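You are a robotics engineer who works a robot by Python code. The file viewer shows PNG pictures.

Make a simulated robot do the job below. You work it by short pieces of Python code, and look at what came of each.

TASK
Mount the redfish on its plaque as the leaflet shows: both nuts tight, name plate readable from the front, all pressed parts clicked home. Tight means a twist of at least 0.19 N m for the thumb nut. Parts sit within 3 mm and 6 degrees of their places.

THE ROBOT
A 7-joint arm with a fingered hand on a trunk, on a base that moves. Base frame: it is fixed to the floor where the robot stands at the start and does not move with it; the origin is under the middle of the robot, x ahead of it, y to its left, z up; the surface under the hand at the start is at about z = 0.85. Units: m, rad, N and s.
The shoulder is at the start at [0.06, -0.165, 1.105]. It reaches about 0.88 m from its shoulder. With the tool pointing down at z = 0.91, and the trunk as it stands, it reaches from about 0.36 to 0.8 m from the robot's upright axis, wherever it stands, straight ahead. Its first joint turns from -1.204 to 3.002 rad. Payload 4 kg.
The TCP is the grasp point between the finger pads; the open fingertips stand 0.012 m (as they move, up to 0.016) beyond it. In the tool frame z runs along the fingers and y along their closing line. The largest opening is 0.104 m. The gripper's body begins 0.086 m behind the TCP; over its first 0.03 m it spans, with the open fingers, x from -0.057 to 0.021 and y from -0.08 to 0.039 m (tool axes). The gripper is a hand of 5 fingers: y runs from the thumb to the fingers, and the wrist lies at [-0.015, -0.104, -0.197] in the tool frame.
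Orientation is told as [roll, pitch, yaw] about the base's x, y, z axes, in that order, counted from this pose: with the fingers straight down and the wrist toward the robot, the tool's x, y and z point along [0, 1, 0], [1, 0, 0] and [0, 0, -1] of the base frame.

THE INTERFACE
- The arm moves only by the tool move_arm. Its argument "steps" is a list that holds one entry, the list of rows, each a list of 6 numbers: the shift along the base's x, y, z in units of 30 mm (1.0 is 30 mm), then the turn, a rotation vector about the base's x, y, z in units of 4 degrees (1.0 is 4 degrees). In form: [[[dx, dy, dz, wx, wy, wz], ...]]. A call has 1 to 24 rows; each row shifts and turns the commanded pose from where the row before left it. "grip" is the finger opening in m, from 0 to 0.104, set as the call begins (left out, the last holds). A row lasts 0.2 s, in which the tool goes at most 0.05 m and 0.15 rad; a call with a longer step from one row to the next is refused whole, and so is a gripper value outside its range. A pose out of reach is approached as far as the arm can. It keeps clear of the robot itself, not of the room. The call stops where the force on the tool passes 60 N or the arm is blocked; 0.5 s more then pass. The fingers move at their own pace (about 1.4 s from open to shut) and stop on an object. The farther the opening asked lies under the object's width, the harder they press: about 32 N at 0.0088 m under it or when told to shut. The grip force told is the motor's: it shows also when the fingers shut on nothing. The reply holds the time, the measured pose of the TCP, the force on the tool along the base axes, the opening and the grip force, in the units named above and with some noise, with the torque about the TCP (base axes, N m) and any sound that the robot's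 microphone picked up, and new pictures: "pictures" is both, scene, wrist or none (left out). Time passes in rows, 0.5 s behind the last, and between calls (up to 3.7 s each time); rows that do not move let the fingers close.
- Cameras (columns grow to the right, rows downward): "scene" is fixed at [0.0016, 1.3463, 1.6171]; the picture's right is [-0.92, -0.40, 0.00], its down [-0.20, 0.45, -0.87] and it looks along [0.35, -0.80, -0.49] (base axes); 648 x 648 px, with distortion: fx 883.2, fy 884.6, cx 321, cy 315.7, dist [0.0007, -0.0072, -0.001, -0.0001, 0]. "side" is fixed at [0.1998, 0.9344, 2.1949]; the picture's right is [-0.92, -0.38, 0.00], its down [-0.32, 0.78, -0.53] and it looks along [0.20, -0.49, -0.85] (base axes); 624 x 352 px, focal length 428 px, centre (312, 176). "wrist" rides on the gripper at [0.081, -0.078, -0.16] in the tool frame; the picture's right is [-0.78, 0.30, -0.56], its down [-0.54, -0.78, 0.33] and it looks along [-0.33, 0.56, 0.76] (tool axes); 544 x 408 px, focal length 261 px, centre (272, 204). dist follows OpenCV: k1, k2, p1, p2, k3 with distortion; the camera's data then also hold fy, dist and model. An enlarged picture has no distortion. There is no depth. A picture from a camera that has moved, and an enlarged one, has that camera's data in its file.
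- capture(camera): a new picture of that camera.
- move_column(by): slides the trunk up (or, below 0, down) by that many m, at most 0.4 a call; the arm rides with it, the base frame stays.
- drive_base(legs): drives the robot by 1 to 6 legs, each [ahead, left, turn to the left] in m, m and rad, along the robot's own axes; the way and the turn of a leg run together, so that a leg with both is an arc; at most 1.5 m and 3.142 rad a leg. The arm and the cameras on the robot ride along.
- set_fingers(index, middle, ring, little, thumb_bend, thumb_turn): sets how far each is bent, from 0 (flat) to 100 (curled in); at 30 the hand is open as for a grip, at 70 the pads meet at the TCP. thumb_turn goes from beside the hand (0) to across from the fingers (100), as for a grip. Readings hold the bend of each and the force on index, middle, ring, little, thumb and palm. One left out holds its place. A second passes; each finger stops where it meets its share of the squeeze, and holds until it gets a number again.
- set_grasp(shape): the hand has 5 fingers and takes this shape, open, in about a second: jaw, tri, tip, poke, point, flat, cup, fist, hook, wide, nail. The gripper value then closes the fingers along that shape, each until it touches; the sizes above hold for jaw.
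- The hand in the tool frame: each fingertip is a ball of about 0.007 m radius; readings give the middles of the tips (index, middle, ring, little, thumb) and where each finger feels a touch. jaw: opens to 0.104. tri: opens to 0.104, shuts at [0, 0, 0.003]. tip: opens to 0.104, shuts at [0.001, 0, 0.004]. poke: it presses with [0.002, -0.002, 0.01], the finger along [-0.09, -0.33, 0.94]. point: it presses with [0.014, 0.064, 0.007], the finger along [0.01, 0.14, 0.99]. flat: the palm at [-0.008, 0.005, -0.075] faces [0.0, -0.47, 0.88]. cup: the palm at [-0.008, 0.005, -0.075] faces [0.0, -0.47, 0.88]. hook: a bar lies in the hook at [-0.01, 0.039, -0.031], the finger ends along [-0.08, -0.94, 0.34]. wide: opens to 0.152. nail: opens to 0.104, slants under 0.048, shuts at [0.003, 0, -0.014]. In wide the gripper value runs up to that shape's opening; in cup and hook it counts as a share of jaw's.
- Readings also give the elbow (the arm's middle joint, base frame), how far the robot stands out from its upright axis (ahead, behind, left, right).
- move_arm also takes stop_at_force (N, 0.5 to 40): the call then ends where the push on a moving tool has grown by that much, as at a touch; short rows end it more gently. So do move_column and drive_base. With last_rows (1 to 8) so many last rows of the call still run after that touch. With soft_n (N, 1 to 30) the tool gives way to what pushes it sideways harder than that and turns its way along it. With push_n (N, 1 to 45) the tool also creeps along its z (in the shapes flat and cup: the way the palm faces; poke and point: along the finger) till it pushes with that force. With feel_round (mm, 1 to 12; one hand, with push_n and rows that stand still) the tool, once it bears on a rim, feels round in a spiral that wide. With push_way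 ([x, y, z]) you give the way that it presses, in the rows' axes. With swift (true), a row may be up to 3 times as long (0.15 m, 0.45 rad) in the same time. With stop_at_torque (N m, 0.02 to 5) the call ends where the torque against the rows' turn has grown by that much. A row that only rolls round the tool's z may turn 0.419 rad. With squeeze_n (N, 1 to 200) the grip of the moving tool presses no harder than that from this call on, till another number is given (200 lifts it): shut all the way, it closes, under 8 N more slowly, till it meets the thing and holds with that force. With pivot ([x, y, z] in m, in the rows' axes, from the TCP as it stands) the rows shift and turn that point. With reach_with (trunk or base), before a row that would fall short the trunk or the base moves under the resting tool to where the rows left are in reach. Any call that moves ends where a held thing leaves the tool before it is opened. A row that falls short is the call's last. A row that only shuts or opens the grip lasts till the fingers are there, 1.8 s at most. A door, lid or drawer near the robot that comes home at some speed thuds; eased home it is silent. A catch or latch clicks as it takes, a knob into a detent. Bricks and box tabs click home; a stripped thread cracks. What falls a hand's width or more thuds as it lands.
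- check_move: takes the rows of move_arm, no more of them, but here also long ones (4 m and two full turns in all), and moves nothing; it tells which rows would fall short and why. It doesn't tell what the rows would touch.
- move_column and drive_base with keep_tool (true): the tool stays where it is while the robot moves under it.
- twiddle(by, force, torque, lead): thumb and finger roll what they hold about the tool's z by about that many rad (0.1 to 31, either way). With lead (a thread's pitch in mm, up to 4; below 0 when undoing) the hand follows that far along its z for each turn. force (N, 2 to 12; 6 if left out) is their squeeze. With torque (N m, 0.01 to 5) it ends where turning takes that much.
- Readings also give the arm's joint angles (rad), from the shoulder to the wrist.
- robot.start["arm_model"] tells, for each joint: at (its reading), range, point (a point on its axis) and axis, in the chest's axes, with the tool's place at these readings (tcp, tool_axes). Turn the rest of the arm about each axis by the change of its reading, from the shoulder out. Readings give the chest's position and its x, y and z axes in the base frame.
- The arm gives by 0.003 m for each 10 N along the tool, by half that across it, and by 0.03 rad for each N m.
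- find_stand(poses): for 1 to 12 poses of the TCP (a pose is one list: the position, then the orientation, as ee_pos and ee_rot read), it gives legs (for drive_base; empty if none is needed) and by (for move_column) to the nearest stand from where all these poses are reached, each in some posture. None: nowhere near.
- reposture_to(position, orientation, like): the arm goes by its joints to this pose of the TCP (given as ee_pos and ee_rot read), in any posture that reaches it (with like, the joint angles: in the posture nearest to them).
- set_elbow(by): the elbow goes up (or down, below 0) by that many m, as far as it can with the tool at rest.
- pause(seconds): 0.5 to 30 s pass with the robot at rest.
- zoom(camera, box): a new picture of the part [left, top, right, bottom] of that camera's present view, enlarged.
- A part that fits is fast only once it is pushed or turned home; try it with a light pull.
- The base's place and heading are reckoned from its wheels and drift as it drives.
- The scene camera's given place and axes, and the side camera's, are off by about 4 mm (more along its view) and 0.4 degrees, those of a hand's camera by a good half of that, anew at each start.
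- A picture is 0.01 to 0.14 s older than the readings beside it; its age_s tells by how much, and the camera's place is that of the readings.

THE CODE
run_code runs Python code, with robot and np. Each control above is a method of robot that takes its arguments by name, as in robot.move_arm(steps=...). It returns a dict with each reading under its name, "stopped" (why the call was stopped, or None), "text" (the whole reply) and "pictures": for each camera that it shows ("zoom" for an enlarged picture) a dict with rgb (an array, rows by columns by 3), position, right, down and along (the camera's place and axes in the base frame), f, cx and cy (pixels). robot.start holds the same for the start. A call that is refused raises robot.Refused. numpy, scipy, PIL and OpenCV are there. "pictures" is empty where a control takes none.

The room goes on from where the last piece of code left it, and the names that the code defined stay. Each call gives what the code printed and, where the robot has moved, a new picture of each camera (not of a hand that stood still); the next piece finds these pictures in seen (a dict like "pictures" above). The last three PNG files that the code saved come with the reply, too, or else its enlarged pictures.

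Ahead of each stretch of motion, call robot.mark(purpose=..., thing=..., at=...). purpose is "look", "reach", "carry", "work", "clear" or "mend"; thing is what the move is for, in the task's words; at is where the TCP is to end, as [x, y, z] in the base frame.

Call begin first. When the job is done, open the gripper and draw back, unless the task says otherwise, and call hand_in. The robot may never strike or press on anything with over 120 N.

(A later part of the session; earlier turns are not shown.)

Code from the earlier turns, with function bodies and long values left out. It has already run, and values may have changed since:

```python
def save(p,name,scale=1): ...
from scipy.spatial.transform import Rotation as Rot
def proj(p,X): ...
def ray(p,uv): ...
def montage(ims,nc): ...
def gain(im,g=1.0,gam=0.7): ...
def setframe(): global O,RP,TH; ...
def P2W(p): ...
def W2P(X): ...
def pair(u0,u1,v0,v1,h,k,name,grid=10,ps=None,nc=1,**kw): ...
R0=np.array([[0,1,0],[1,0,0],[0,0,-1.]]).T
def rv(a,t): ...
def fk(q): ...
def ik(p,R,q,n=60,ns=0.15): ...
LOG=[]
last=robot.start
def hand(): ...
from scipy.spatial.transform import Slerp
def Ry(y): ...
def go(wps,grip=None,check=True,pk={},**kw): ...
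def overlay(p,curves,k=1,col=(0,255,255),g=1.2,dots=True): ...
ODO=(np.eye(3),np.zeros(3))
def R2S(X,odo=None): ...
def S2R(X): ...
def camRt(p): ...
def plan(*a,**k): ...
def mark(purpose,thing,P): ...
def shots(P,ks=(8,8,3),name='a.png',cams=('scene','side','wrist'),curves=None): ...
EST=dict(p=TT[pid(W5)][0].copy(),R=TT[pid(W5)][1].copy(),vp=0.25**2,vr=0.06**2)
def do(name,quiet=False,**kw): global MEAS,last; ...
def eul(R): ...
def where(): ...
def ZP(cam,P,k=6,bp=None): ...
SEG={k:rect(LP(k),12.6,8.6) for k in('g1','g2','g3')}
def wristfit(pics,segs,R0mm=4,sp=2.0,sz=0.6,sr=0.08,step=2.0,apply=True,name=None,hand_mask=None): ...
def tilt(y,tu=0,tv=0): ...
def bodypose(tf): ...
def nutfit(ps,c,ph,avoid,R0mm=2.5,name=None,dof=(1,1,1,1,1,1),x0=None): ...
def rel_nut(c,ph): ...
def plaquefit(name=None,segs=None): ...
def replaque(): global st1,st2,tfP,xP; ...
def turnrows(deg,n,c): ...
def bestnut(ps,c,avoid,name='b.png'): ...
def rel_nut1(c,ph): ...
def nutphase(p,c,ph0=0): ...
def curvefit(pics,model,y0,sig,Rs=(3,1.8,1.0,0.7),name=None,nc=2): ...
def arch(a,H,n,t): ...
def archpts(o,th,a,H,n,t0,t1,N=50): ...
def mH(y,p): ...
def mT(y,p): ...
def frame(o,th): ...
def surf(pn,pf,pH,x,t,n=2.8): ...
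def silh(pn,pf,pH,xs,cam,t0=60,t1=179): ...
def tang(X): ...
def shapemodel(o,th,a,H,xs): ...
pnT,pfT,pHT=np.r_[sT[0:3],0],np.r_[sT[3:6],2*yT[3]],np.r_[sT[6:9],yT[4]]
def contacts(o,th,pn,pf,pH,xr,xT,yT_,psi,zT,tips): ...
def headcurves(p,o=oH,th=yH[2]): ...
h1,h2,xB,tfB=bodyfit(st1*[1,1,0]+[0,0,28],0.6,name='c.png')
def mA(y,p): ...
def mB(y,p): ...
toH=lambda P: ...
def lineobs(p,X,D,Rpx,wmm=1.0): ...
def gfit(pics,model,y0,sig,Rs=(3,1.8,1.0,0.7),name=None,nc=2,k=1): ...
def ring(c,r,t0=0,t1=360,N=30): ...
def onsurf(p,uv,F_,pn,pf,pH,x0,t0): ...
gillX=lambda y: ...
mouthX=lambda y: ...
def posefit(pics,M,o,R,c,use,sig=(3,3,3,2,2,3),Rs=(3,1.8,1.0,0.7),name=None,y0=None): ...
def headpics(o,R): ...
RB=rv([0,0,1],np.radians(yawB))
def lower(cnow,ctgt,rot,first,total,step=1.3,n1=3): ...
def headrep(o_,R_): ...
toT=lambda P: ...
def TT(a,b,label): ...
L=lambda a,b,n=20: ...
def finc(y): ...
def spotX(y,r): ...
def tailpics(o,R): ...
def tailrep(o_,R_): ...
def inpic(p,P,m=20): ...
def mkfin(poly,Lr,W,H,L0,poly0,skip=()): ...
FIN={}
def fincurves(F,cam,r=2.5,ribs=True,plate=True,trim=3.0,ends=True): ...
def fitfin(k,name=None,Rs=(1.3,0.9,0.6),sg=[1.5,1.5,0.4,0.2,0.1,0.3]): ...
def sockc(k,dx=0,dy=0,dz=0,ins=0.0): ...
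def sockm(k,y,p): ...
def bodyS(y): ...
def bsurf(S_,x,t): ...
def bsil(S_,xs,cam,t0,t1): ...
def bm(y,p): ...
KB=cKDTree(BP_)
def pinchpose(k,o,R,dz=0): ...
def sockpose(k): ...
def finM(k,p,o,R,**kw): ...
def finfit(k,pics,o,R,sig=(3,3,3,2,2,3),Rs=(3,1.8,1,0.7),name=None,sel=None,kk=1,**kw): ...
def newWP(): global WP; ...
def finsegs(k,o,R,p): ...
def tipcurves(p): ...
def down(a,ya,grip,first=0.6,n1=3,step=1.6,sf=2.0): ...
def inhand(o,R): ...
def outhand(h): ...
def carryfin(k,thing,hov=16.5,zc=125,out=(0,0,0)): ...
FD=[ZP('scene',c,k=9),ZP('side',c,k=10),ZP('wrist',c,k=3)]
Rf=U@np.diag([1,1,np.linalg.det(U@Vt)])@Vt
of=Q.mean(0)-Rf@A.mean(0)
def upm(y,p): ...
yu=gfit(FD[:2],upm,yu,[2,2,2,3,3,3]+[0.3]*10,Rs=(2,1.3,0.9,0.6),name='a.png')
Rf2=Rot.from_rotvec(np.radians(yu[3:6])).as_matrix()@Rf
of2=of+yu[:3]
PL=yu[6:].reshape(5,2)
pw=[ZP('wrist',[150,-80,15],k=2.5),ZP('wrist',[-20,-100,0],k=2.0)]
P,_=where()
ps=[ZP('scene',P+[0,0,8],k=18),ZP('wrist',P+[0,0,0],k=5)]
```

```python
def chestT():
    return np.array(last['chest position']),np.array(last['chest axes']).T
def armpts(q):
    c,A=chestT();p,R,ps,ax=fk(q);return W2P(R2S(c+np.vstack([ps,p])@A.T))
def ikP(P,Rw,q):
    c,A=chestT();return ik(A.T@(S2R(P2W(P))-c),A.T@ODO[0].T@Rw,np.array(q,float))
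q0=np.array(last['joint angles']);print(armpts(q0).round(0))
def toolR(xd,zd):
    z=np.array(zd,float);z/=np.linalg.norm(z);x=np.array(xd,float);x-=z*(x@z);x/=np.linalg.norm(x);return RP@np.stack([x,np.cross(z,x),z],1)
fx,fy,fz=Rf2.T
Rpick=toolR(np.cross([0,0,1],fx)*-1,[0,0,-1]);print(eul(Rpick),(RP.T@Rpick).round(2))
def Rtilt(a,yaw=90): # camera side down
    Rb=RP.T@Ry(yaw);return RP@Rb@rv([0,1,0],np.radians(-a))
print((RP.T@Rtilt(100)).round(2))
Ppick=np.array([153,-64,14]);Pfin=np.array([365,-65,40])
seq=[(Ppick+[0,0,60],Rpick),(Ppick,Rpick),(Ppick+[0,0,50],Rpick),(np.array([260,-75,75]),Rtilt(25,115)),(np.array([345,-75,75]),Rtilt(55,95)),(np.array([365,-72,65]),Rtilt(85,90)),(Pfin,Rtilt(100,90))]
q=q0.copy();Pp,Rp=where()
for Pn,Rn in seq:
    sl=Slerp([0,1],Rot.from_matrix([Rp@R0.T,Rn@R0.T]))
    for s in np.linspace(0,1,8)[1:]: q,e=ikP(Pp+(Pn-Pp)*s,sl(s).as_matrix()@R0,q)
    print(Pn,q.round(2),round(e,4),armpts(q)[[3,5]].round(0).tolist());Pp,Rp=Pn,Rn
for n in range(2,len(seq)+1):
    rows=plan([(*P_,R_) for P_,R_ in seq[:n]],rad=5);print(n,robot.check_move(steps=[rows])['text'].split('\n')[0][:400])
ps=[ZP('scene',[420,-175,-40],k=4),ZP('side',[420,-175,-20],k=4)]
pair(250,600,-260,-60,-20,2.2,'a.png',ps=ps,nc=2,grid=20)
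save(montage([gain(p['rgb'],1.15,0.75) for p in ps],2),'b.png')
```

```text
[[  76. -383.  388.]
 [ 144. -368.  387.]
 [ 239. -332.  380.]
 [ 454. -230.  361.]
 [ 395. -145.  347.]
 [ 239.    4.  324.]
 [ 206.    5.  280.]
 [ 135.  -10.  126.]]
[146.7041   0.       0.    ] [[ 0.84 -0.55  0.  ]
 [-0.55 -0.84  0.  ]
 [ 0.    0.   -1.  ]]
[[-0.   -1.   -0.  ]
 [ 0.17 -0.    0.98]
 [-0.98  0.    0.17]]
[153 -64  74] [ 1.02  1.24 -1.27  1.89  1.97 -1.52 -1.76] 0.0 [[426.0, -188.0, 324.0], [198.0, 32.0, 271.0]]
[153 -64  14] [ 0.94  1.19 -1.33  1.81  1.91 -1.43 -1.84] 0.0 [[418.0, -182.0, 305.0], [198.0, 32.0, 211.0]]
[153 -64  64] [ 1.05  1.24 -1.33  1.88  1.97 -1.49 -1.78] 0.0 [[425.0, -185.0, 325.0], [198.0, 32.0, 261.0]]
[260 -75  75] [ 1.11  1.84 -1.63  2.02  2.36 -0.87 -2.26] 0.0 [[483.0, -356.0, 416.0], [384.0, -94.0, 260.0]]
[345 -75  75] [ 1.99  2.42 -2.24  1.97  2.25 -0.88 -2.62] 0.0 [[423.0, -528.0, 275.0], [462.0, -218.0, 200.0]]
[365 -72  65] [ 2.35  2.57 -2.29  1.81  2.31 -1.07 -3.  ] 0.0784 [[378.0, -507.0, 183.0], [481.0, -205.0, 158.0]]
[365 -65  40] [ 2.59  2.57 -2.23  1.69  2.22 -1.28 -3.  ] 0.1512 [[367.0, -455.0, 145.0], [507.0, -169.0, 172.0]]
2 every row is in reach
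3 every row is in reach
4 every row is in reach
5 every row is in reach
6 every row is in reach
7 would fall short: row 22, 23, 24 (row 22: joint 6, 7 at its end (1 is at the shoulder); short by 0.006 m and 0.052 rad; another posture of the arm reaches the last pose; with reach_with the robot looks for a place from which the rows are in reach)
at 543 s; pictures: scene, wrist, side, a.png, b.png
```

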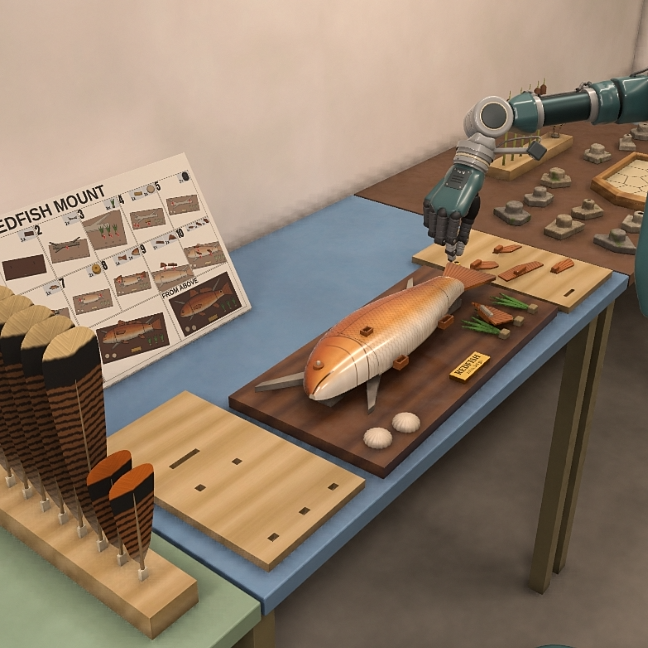

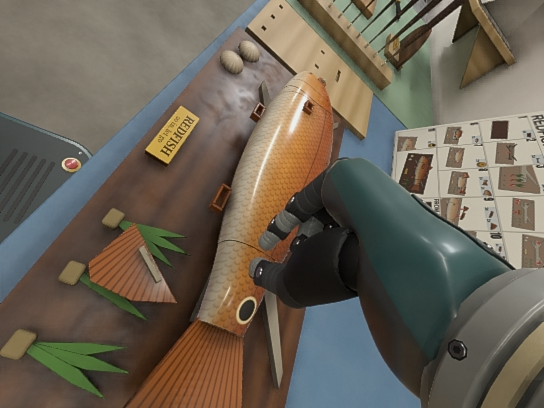

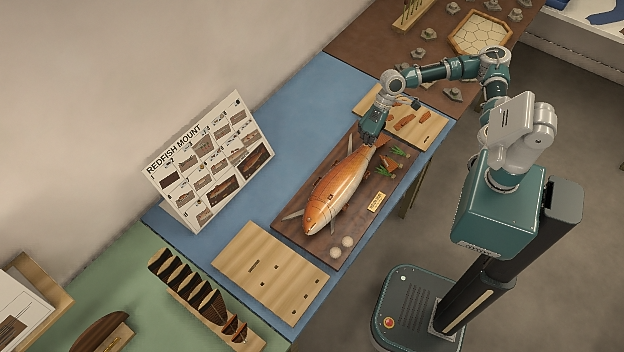

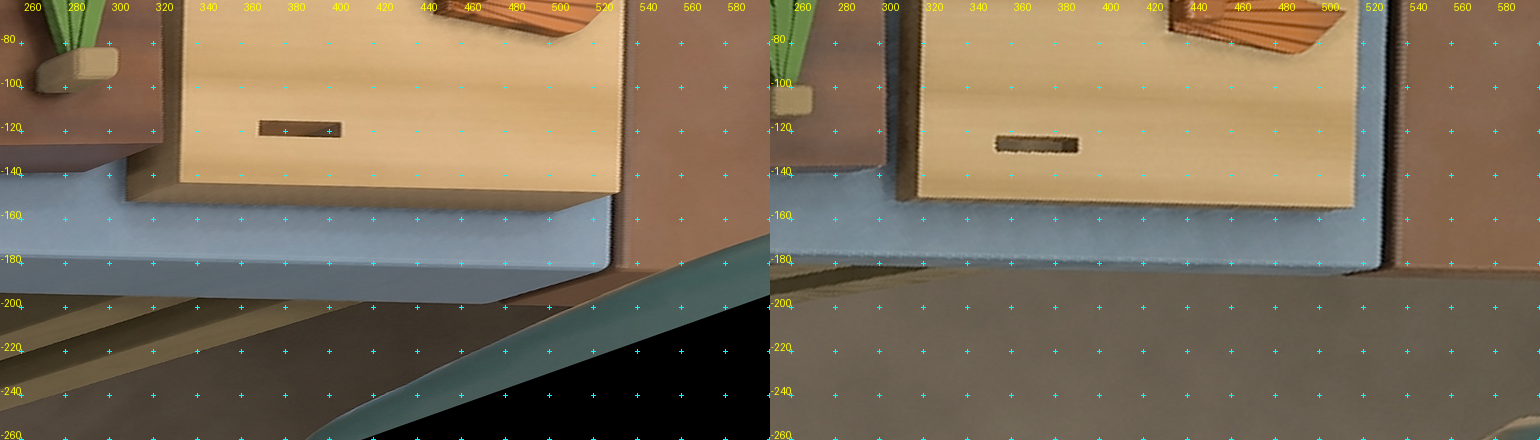

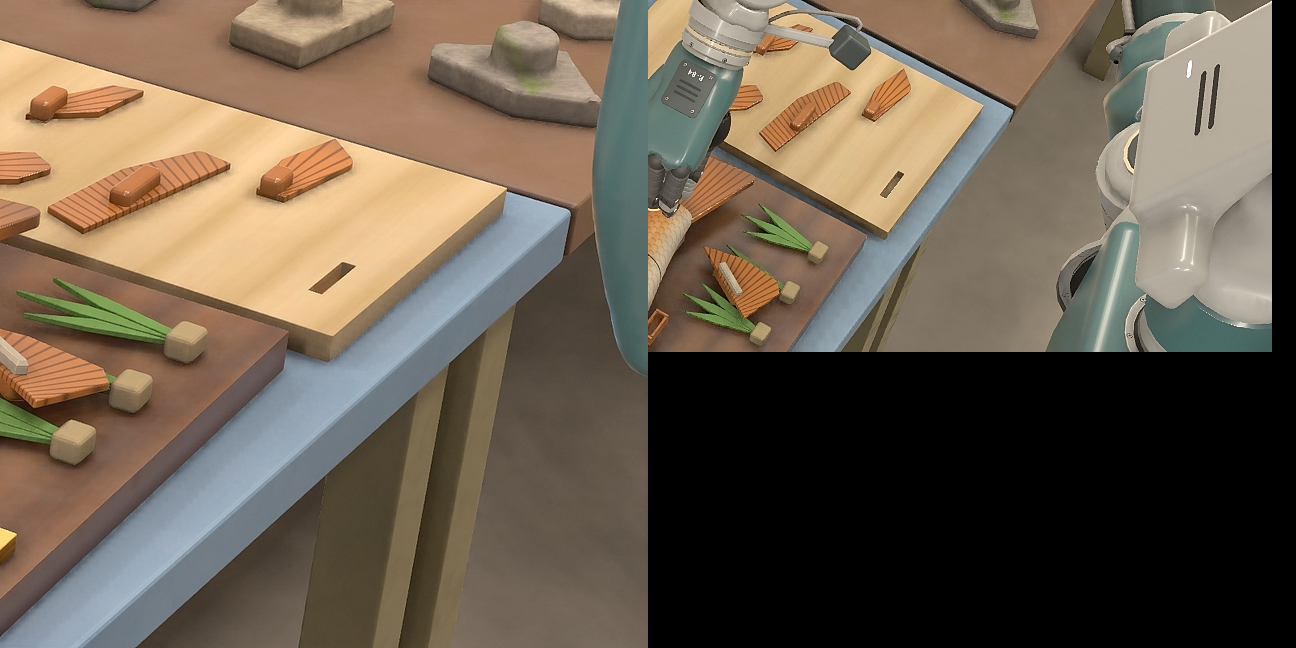

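```python
def simpath(seq,q,P0=None,R0_=None,verbose=True):
    Pp,Rp=(where() if P0 is None else (P0,R0_));out=[]
    for Pn,Rn in seq:
        sl=Slerp([0,1],Rot.from_matrix([Rp@R0.T,Rn@R0.T]));em=0
        for s in np.linspace(0,1,8)[1:]: q,e=ikP(Pp+(Pn-Pp)*s,sl(s).as_matrix()@R0,q);em=max(em,e)
        if verbose: print(' ',Pn,q.round(2),round(em,4),armpts(q)[[3,5]].round(0).tolist())
        Pp,Rp=Pn,Rn
    return q
for uf,yw in[(-95,90),(-370,90),(-370,105),(-370,75)]:
    print(uf,yw)
    seq=[(Ppick+[0,0,60],Rpick),(Ppick,Rpick),(Ppick+[0,0,45],Rpick),(np.array([0.5*(uf+153),-85,60]),Rtilt(10,115)),(np.array([uf,-85,70]),Rtilt(40,yw)),(np.array([uf,-85,60]),Rtilt(75,yw)),(np.array([uf,-75,40]),Rtilt(100,yw))]
    simpath(seq,q0)
    rows=plan([(*P_,R_) for P_,R_ in seq],rad=5);print(robot.check_move(steps=[rows])['text'].split('\n')[0][:400])
ps=[ZP('scene',[-250,-60,0],k=1.8),ZP('side',[-250,-60,0],k=2.2)]
pair(-560,100,-220,100,-6,2.2,'a.png',ps=ps,nc=1,grid=20)
```

```text
-95 90
  [153 -64  74] [ 1.02  1.24 -1.27  1.89  1.97 -1.52 -1.76] 0.0 [[426.0, -188.0, 324.0], [198.0, 32.0, 271.0]]
  [153 -64  14] [ 0.94  1.19 -1.33  1.81  1.91 -1.43 -1.84] 0.0 [[418.0, -182.0, 305.0], [198.0, 32.0, 211.0]]
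  [153 -64  59] [ 1.04  1.23 -1.33  1.87  1.96 -1.49 -1.78] 0.0 [[424.0, -185.0, 323.0], [198.0, 32.0, 256.0]]
  [ 29. -85.  60.] [ 0.79  1.19 -1.14  2.2   1.6  -0.96 -1.03] 0.0 [[421.0, -194.0, 291.0], [132.0, -58.0, 257.0]]
  [-95 -85  70] [ 0.49  0.73 -1.16  2.44  0.12 -1.19 -0.14] 0.0 [[321.0, -192.0, 155.0], [9.0, -200.0, 231.0]]
  [-95 -85  60] [ 0.02  0.65 -1.12  2.29 -0.9  -0.86 -0.19] 0.0 [[327.0, -312.0, 105.0], [9.0, -272.0, 126.0]]
  [-95 -75  40] [ 0.02  0.62 -1.21  1.96 -1.69 -0.86  0.27] 0.0 [[318.0, -313.0, 99.0], [9.0, -272.0, 20.0]]
every row is in reach
-370 90
  [153 -64  74] [ 1.02  1.24 -1.27  1.89  1.97 -1.52 -1.76] 0.0 [[426.0, -188.0, 324.0], [198.0, 32.0, 271.0]]
  [153 -64  14] [ 0.94  1.19 -1.33  1.81  1.91 -1.43 -1.84] 0.0 [[418.0, -182.0, 305.0], [198.0, 32.0, 211.0]]
  [153 -64  59] [ 1.04  1.23 -1.33  1.87  1.96 -1.49 -1.78] 0.0 [[424.0, -185.0, 323.0], [198.0, 32.0, 256.0]]
  [-108.5  -85.    60. ] [ 0.95  0.76 -1.28  2.09  1.34 -1.02 -0.66] 0.0 [[310.0, -110.0, 240.0], [-6.0, -58.0, 257.0]]
  [-370  -85   70] [ 0.93 -0.07 -1.49  1.68  0.15 -1.28  0.14] 0.0 [[40.0, -113.0, 186.0], [-266.0, -200.0, 231.0]]
  [-370  -85   60] [ 0.48 -0.11 -1.45  1.57 -0.78 -1.13 -0.12] 0.0 [[50.0, -226.0, 92.0], [-266.0, -272.0, 126.0]]
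  [-370  -75   40] [ 0.38 -0.14 -1.47  1.25 -1.45 -1.01  0.13] 0.0 [[50.0, -259.0, 79.0], [-266.0, -272.0, 20.0]]
every row is in reach
-370 105
  [153 -64  74] [ 1.02  1.24 -1.27  1.89  1.97 -1.52 -1.76] 0.0 [[426.0, -188.0, 324.0], [198.0, 32.0, 271.0]]
  [153 -64  14] [ 0.94  1.19 -1.33  1.81  1.91 -1.43 -1.84] 0.0 [[418.0, -182.0, 305.0], [198.0, 32.0, 211.0]]
  [153 -64  59] [ 1.04  1.23 -1.33  1.87  1.96 -1.49 -1.78] 0.0 [[424.0, -185.0, 323.0], [198.0, 32.0, 256.0]]
  [-108.5  -85.    60. ] [ 0.95  0.76 -1.28  2.09  1.34 -1.02 -0.66] 0.0 [[310.0, -110.0, 240.0], [-6.0, -58.0, 257.0]]
  [-370  -85   70] [ 0.92  0.02 -1.44  1.73  0.31 -1.07 -0.14] 0.0 [[71.0, -105.0, 183.0], [-239.0, -169.0, 231.0]]
  [-370  -85   60] [ 0.53  0.04 -1.44  1.69 -0.62 -0.87 -0.22] 0.0 [[96.0, -199.0, 96.0], [-221.0, -238.0, 126.0]]
  [-370  -75   40] [ 0.42  0.02 -1.45  1.4  -1.5  -0.74  0.24] 0.0 [[97.0, -234.0, 78.0], [-218.0, -238.0, 20.0]]
every row is in reach
-370 75
  [153 -64  74] [ 1.02  1.24 -1.27  1.89  1.97 -1.52 -1.76] 0.0 [[426.0, -188.0, 324.0], [198.0, 32.0, 271.0]]
  [153 -64  14] [ 0.94  1.19 -1.33  1.81  1.91 -1.43 -1.84] 0.0 [[418.0, -182.0, 305.0], [198.0, 32.0, 211.0]]
  [153 -64  59] [ 1.04  1.23 -1.33  1.87  1.96 -1.49 -1.78] 0.0 [[424.0, -185.0, 323.0], [198.0, 32.0, 256.0]]
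  [-108.5  -85.    60. ] [ 0.95  0.76 -1.28  2.09  1.34 -1.02 -0.66] 0.0 [[310.0, -110.0, 240.0], [-6.0, -58.0, 257.0]]
  [-370  -85   70] [ 0.94 -0.18 -1.54  1.59  0.07 -1.48  0.36] 0.0 [[4.0, -125.0, 194.0], [-299.0, -223.0, 231.0]]
  [-370  -85   60] [ 0.44 -0.28 -1.43  1.37 -0.92 -1.34 -0.04] 0.0 [[0.0, -257.0, 99.0], [-317.0, -292.0, 126.0]]
  [-370  -75   40] [ 0.37 -0.33 -1.46  1.01 -1.44 -1.26  0.12] 0.0 [[-8.0, -284.0, 95.0], [-320.0, -292.0, 20.0]]
would fall short: row 23, 24 (row 23: the arm would meet the robot's body; short by 0.003 m and 0.052 rad; the last pose is in reach with the trunk moved by -0.1 m; with reach_with the robot looks for a place from which the rows are in reach)
at 543 s; pictures: scene, wrist, side, a.png
```

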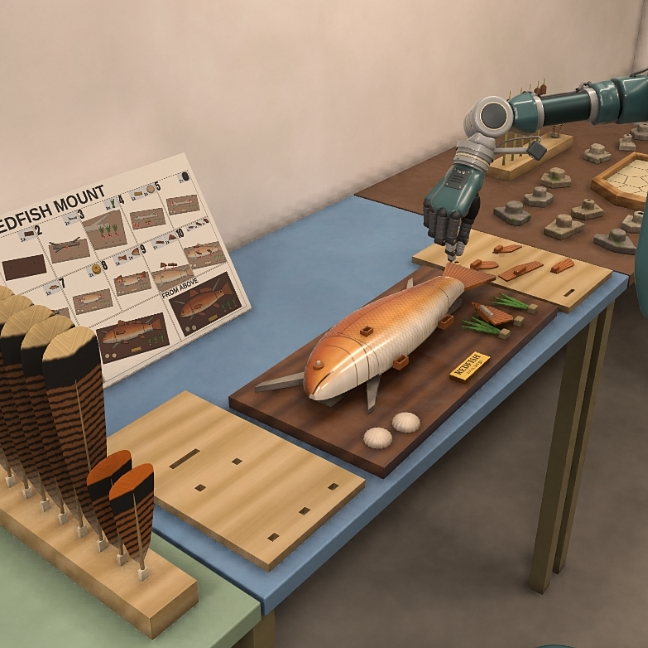

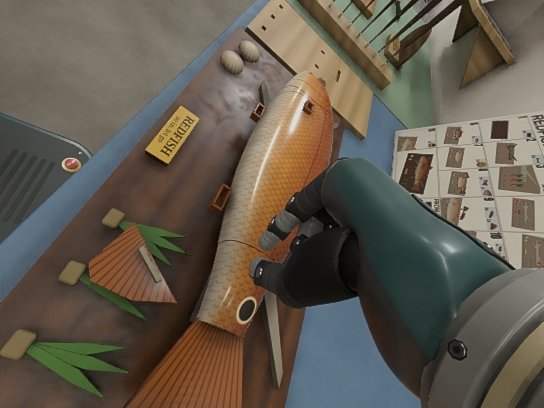

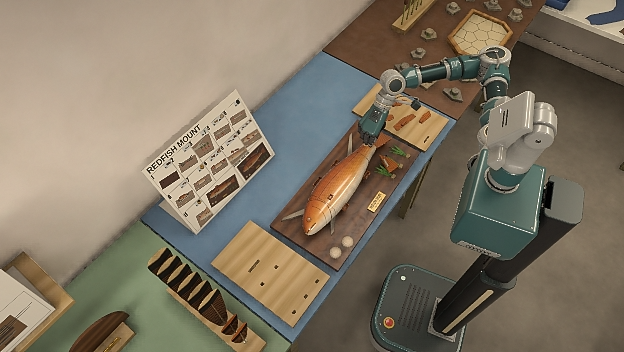

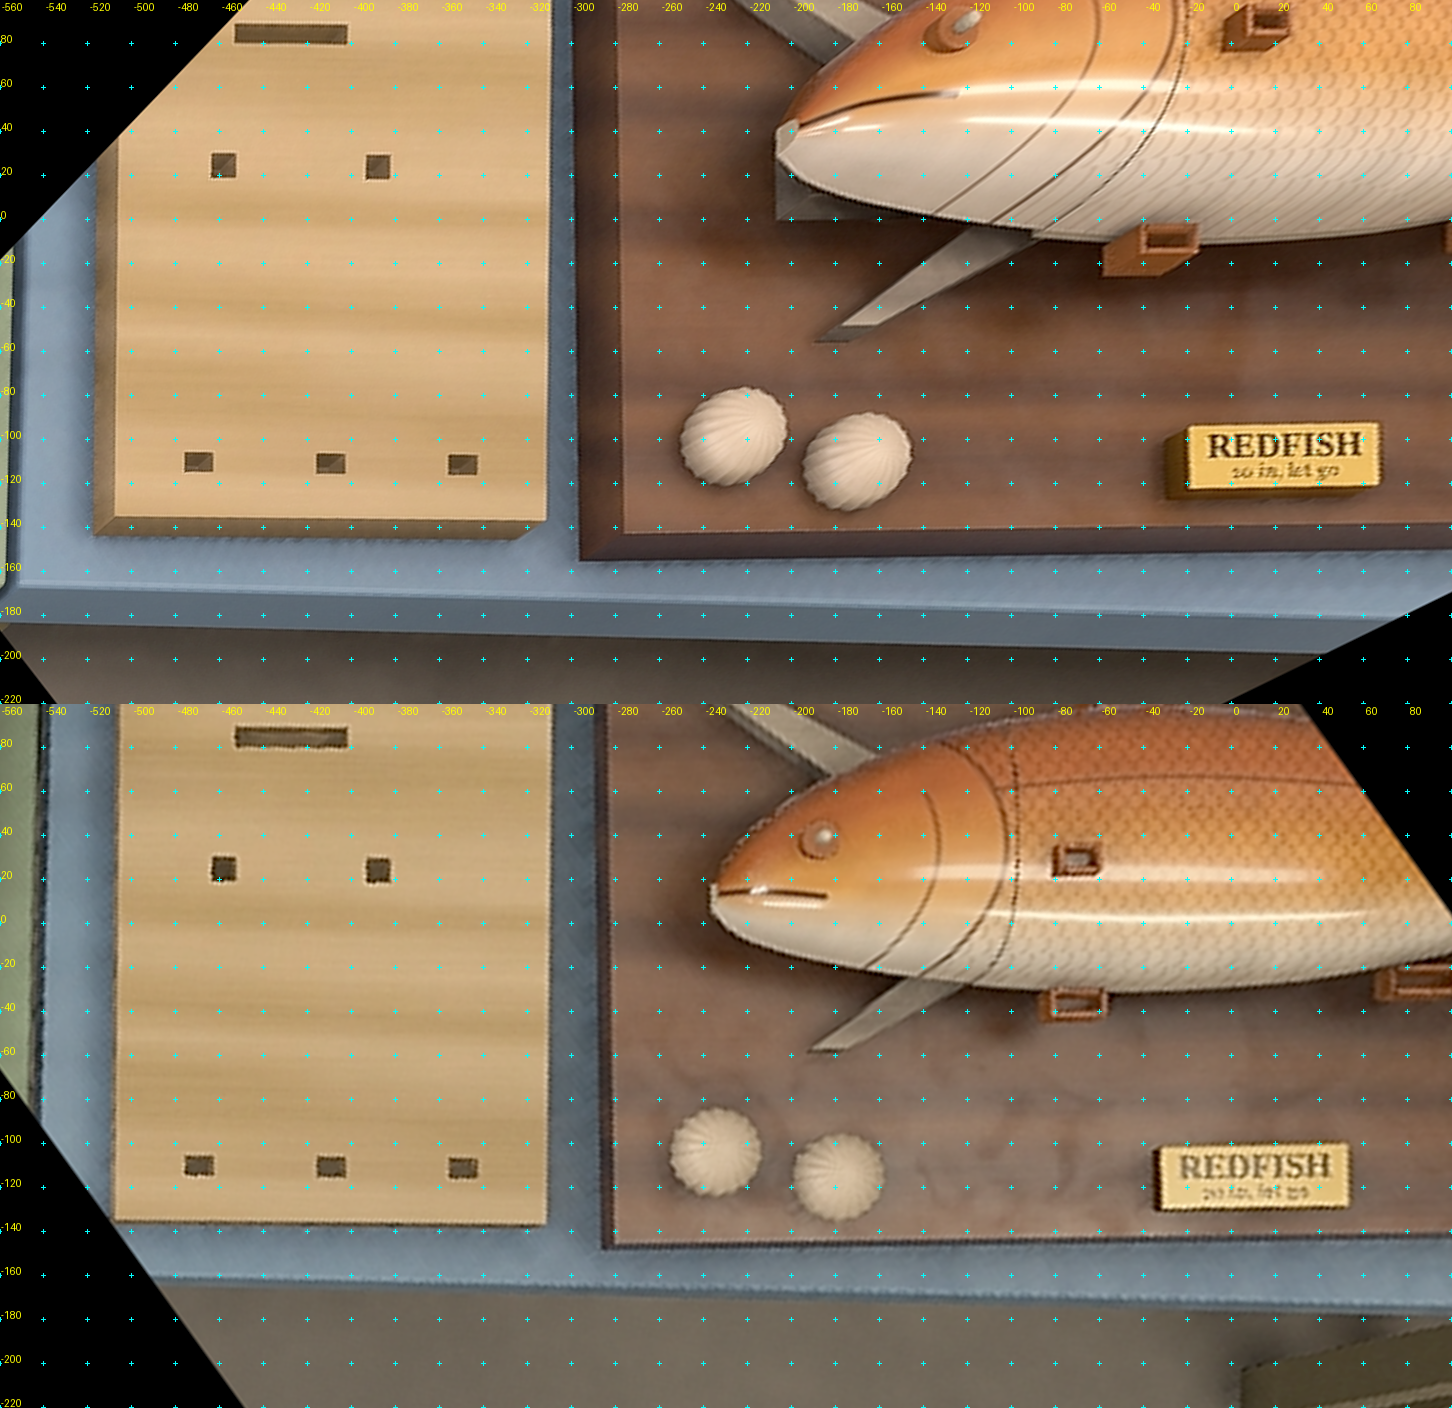

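```python
NOFF=(3.6,-0.8)
def tcpR(c,Rw,off): return np.array(c,float)-(RP.T@Rw)@np.array(off,float)
pegc=of2+Rf2@np.array([0.3,0,0]);Ppick=tcpR(pegc+[0,0,0.4],Rpick,[NOFF[0],NOFF[1],-6.5]);print(pegc,Ppick)
mark('mend','front dorsal fin',Ppick)
r=do('set_grasp',shape='nail')
r=go([(Ppick[0],Ppick[1],95,Rpick),(Ppick[0],Ppick[1],44,Rpick)],grip=0.047,pk=dict(rad=[35]));hand()
newWP();P,_=where()
ps=shots(P+[0,0,10],ks=(7,8,2.4))
pw=[ZP('wrist',[155,-70,15],k=2.5)]
x=wristfit(pw,[(X[0],X[-1]) for X,_ in upm(yu,pw[0])],3,2,sz=0.7,sr=0.1,step=1.0,name='b.png',apply=False)
```

```text
[152.8906 -63.3977  19.7504] [149.4424 -62.0901  13.6504]
t=544.1 P=[132.1  -5.3 126. ] yaw,tU,tV=[89.83 -0.19 -0.47] F=[-0.1  0.4 -0.7] M=[-0.01 -0.    0.03] w=98.1 ff=0.0 stop=None
13 rows
t=548.1 P=[149.8 -62.7  43.6] yaw,tU,tV=[146.85   0.08   0.04] F=[-0.3  0.2  1.5] M=[-0.04 -0.01  0.  ] w=46.9 ff=0.1 stop=None
bend [60.0, 93.0, 95.0, 96.0, 39.0, 100.0] forces [0.0, 0.0, 0.1, 0.0, 0.1, 0.1] 
tips [[0.5, 30.7, -13.9], [-9.1, -4.3, -46.1], [-24.9, -7.2, -55.4], [-36.3, -9.2, -62.4], [0.9, -31.7, -14.4]] 
q [0.986, 1.222, -1.312, 1.866, 1.936, -1.461, -1.798] elbow [0.1046, -0.2073, 1.1877] chest [-0.0645, 0.2676, 1.258]
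wristfit d= [ 1.89  1.9  -0.42  0.07 -0.03  0.18] n=177 inl=143 med=0.16 mm
at 548 s; pictures: scene, wrist, side, a.png, b.png
```

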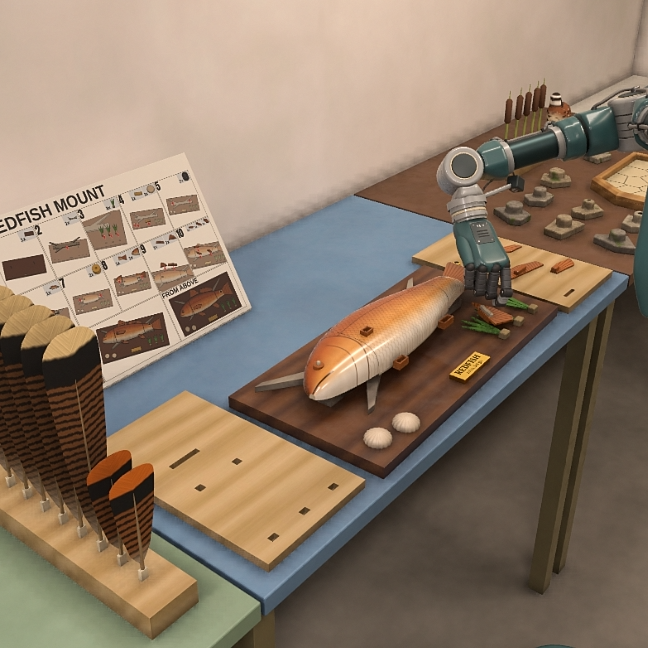

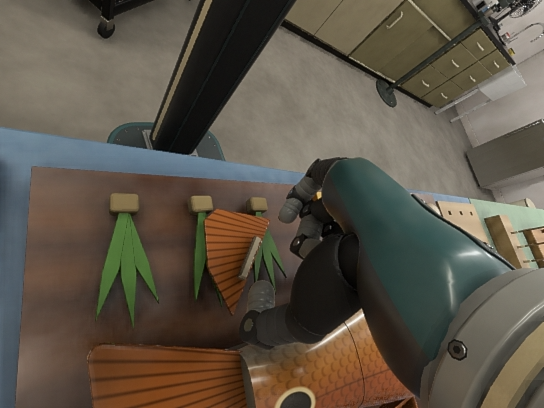

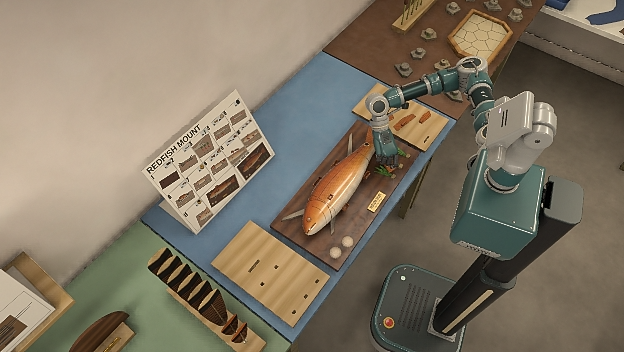

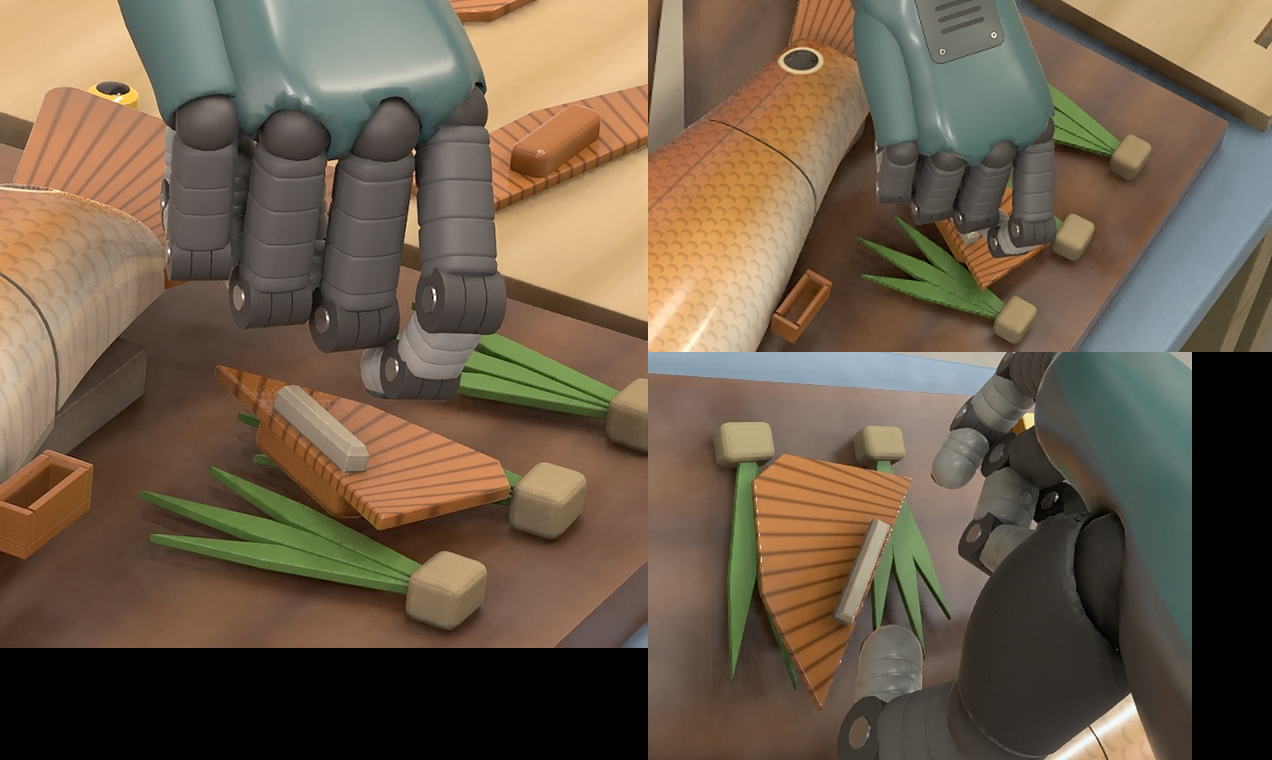

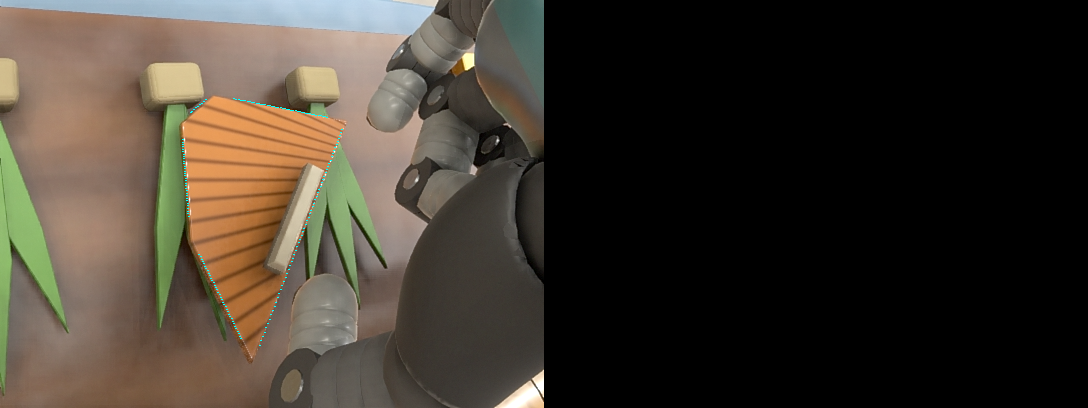

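```python
pw=[ZP('wrist',[155,-70,15],k=2.5),ZP('wrist',[240,-90,0],k=2.0)]
x=wristfit(pw,[(X[0],X[-1]) for X,_ in upm(yu,pw[0])]+[(SEG['plaque'][1][0]*0.25+0.75*SEG['plaque'][1][1],SEG['plaque'][1][1]),(SEG['plaque'][2][0],SEG['plaque'][2][0]*0.6+0.4*SEG['plaque'][2][1])],4,2,sz=0.7,sr=0.12,step=1.0,name='b.png')
newWP();Rt=RP.T@EST['R'];P,_=where();toTool=lambda X:(np.asarray(X)-P)@Rt;fromTool=lambda X:P+np.asarray(X,float)@Rt.T
pz=ZP('wrist',fromTool([0,-8,-14]),k=3.0)
def ballc(p,c,r):
    cam=W2P(camRt(p)[1]);d=(c-cam)/np.linalg.norm(c-cam);a=np.cross(d,[0,0,1]);a/=np.linalg.norm(a);b=np.cross(d,a);t=np.linspace(0,2*np.pi,60)
    return proj(p,P2W(c+r*(np.cos(t)[:,None]*a+np.sin(t)[:,None]*b)))
ti=np.array([1.2,30.7,-14.3]);tt_=np.array([1.1,-31.3,-14.6])
save(overlay(pz,[ballc(pz,fromTool(ti+[1.8,-0.8,0]),7),ballc(pz,fromTool(tt_+[1.8,-0.8,0]),7.8)],k=2.2,g=1.4),'a.png')
```

```text
wristfit d= [ 1.31  1.14 -1.81 -0.34  0.18 -0.4 ] n=492 inl=299 med=0.22 mm
tool [151.16 -61.59  41.81] [146.44  -0.25   0.22]
at 548 s; pictures: b.png, a.png
```

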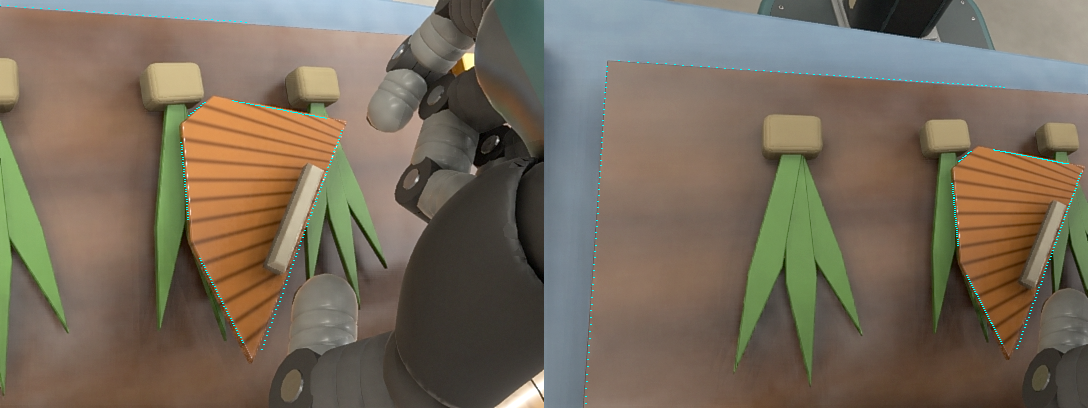

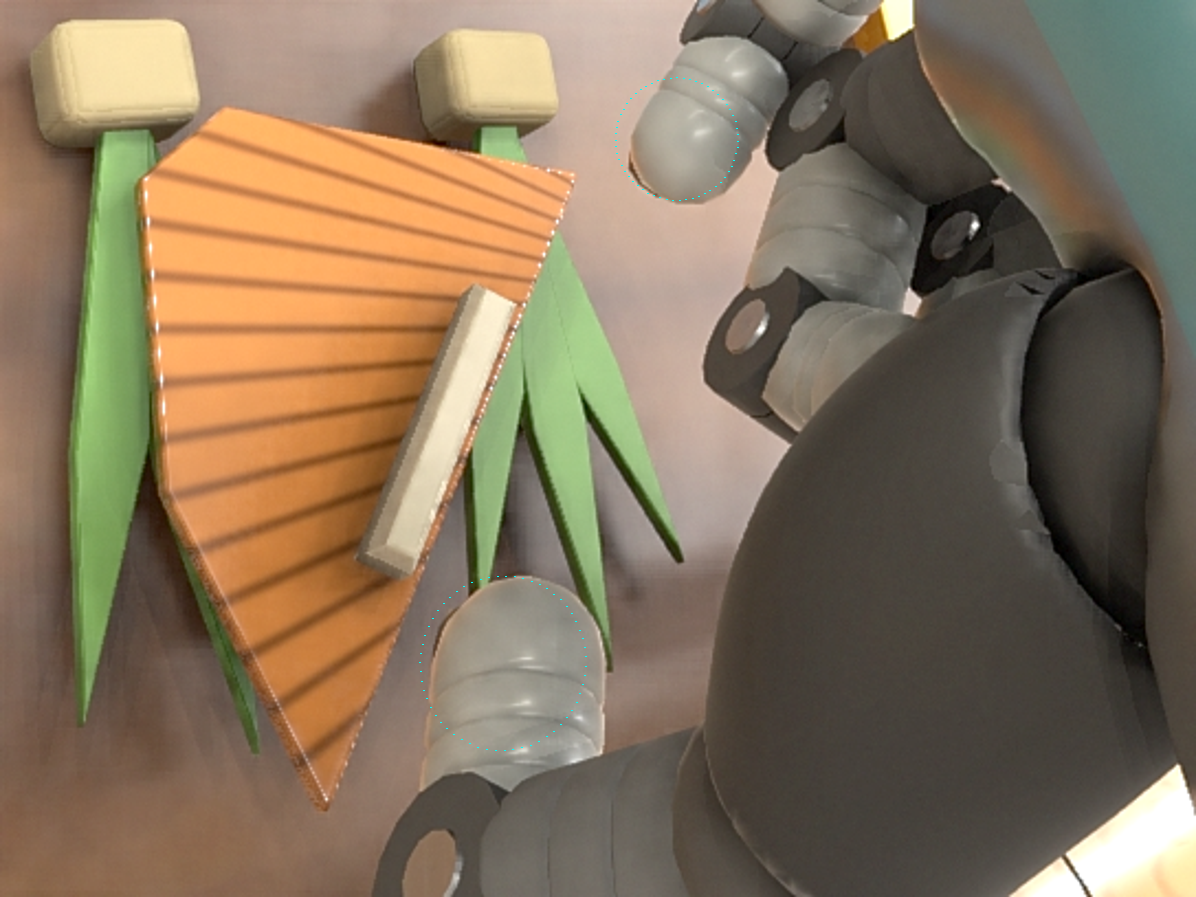

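```python
t,d=ray(pz,np.array([432,870])/2.2);A_,B_=toTool(W2P(t)),toTool(W2P(t+d*0.1));s=(12-A_[0])/(B_-A_)[0];ip=A_+s*(B_-A_);print('thumb IP cap',ip)
EST['p']=P2W(np.array([151.6,-60.9,43.0]));EST['R']=tilt(146.9,0.1,0.03)
x=wristfit(pw[:1],[(X[0],X[-1]) for X,_ in upm(yu,pw[0])],2,2,sz=0.3,sr=0.05,step=1.0)
NOFF=(1.9,-0.7)
Ppick=tcpR(pegc+[0,0,0.4],Rpick,[NOFF[0],NOFF[1],-6.5]);print(Ppick)
Rp_=RP.T@Rpick;ipc=Ppick+Rp_@np.array([1.5,ip[1],ip[2]]);print('IP at pick',ipc)
oTt=tfB([284.3,-34.0,3.9]);TS=oTt+surf(pnT,pfT,pHT,np.arange(0,73.,1)[:,None],np.linspace(0,180,181)[None]).reshape(-1,3)@RB.T
TFn=oTt+np.concatenate([L([73.6,11,z],[145,-14.5,z],80) for z in(0,3,6)])@RB.T
for nm,c in[('IP',ipc),('IP+x',ipc+Rp_@[6,0,0]),('IP-x',ipc+Rp_@[-6,0,0]),('MCP',Ppick+Rp_@[0,-50,-55])]: print(nm,np.linalg.norm(TS-c,axis=1).min().round(1),np.linalg.norm(TFn-c,axis=1).min().round(1))
for c in [(-11,33,-40),(-27,31,-44),(-43,26,-54),(-40,5,-52),(-36,-9,-62)]: print(c,(Ppick+Rp_@np.array(c)).round(0),KB.query((Ppick+Rp_@np.array(c)-tfB([0,0,0]))@RB)[0].round(0))
```

```text
thumb IP cap [ 12.     -54.1022 -31.4728]
wristfit d= [ 0.03  0.03 -0.05  0.02 -0.01  0.05] n=169 inl=144 med=0.15 mm
tool [151.63 -60.87  42.95] [146.95   0.12   0.02]
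[150.9182 -62.9398  13.6504]
IP at pick [181.8721 -18.5421  45.1232]
IP 16.0 15.3
IP+x 20.7 16.6
IP-x 12.2 14.0
MCP 28.9 35.3
Traceback (most recent call last):
  File "code221", line 10, in <module>
    for c in [(-11,33,-40),(-27,31,-44),(-43,26,-54),(-40,5,-52),(-36,-9,-62)]: print(c,(Ppick+Rp_@np.array(c)).round(0),KB.query((Ppick+Rp_@np.array(c)-tfB([0,0,0]))@RB)[0].round(0))
                                                                                                                         ^^^^^^^^^^^^^^^^^^^^^^^^^^^^^^^^^^^^^^^^^^^^^^^^^^^^^^^^^^
AttributeError: 'float' object has no attribute 'round'
at 548 s; pictures: none, as the robot has not moved
```

```python
r=down(Ppick+[0,0,-0.6],Rpick,0.047,first=0.7,n1=5,step=1.1,sf=1.5);hand()
newWP();P,_=where()
ps=shots(pegc+[0,0,5],ks=(12,12,3.2))
def upfit(pics,o,R,sig=(2,2,2,3,3,3),Rs=(2,1.3,0.9,0.6),name=None,peg=True,edges=(0,1,2,3,4),kk=1):
    """pose of the D1 fin seen from its peg side"""
    o=np.array(o,float);CV={}
    for p in pics:
        cam=(W2P(camRt(p)[1])-o)@R;cv=[]
        for i in edges:
            a,b=PL[i],PL[(i+1)%5];d=(b-a)/np.linalg.norm(b-a);face=np.array([-d[1],d[0]])@(cam[:2]-a)>0
            z=(3.7 if face!=(cam[2]>2) else 0.3) if not(face and i==4 and cam[2]<2) else 0.3
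            cv.append(L(np.r_[a+d*2,z],np.r_[b-d*2,z],FIN['D1']['n'][i]))
        CV[id(p)]=cv
    def pose(y): return o+y[:3],Rot.from_rotvec(np.radians(y[3:])).as_matrix()@R
    y=gfit(pics,lambda y,p:[(pose(y)[0]+X@pose(y)[1].T,0) for X in CV[id(p)]],np.zeros(6),sig,Rs=Rs,name=name,k=kk);return pose(y)
pw=[ZP('wrist',pegc+[10,-5,0],k=2.4)]
ow,Rw=upfit(pw,of2,Rf2,name='b.png');print(inhand(ow,Rw)[0])
```

```text
t=551.6 P=[149.6 -66.9  14.6] yaw,tU,tV=[146.24   0.02   0.06] F=[-0.3  0.7  1.1] M=[-0.01  0.01  0.01] w=46.9 ff=0.1 stop=stopped in row 14: the force on the tool changed by as much as was asked; the commanded pose now lies on the row's line, as far along as the tool got
   > touch: [[-0.0041, 0.0256, -0.0063], -, -, -, [-0.0019, -0.0257, -0.0056]]
   > stopped in row 14: the force on the tool changed by as much as was asked; the commanded pose now lies on the row's line, as far along as the tool got
bend [61.0, 93.0, 95.0, 96.0, 39.0, 100.0] forces [0.7, 0.0, 0.0, 0.1, 0.4, 0.0] 
tips [[0.5, 30.7, -13.9], [-9.1, -4.3, -46.1], [-24.9, -7.2, -55.4], [-36.3, -9.2, -62.4], [0.9, -31.7, -14.4]] 
q [0.951, 1.201, -1.354, 1.829, 1.908, -1.4, -1.834] elbow [0.1074, -0.2048, 1.1837] chest [-0.0629, 0.2672, 1.2607]
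[ 1.37  0.07  1.62 -2.57 -7.5  -3.46] ['wrist 99/115 med 0.10']
[ 1.8605 -5.2413 -6.7334]
at 552 s; pictures: scene, wrist, side, a.png, b.png
```

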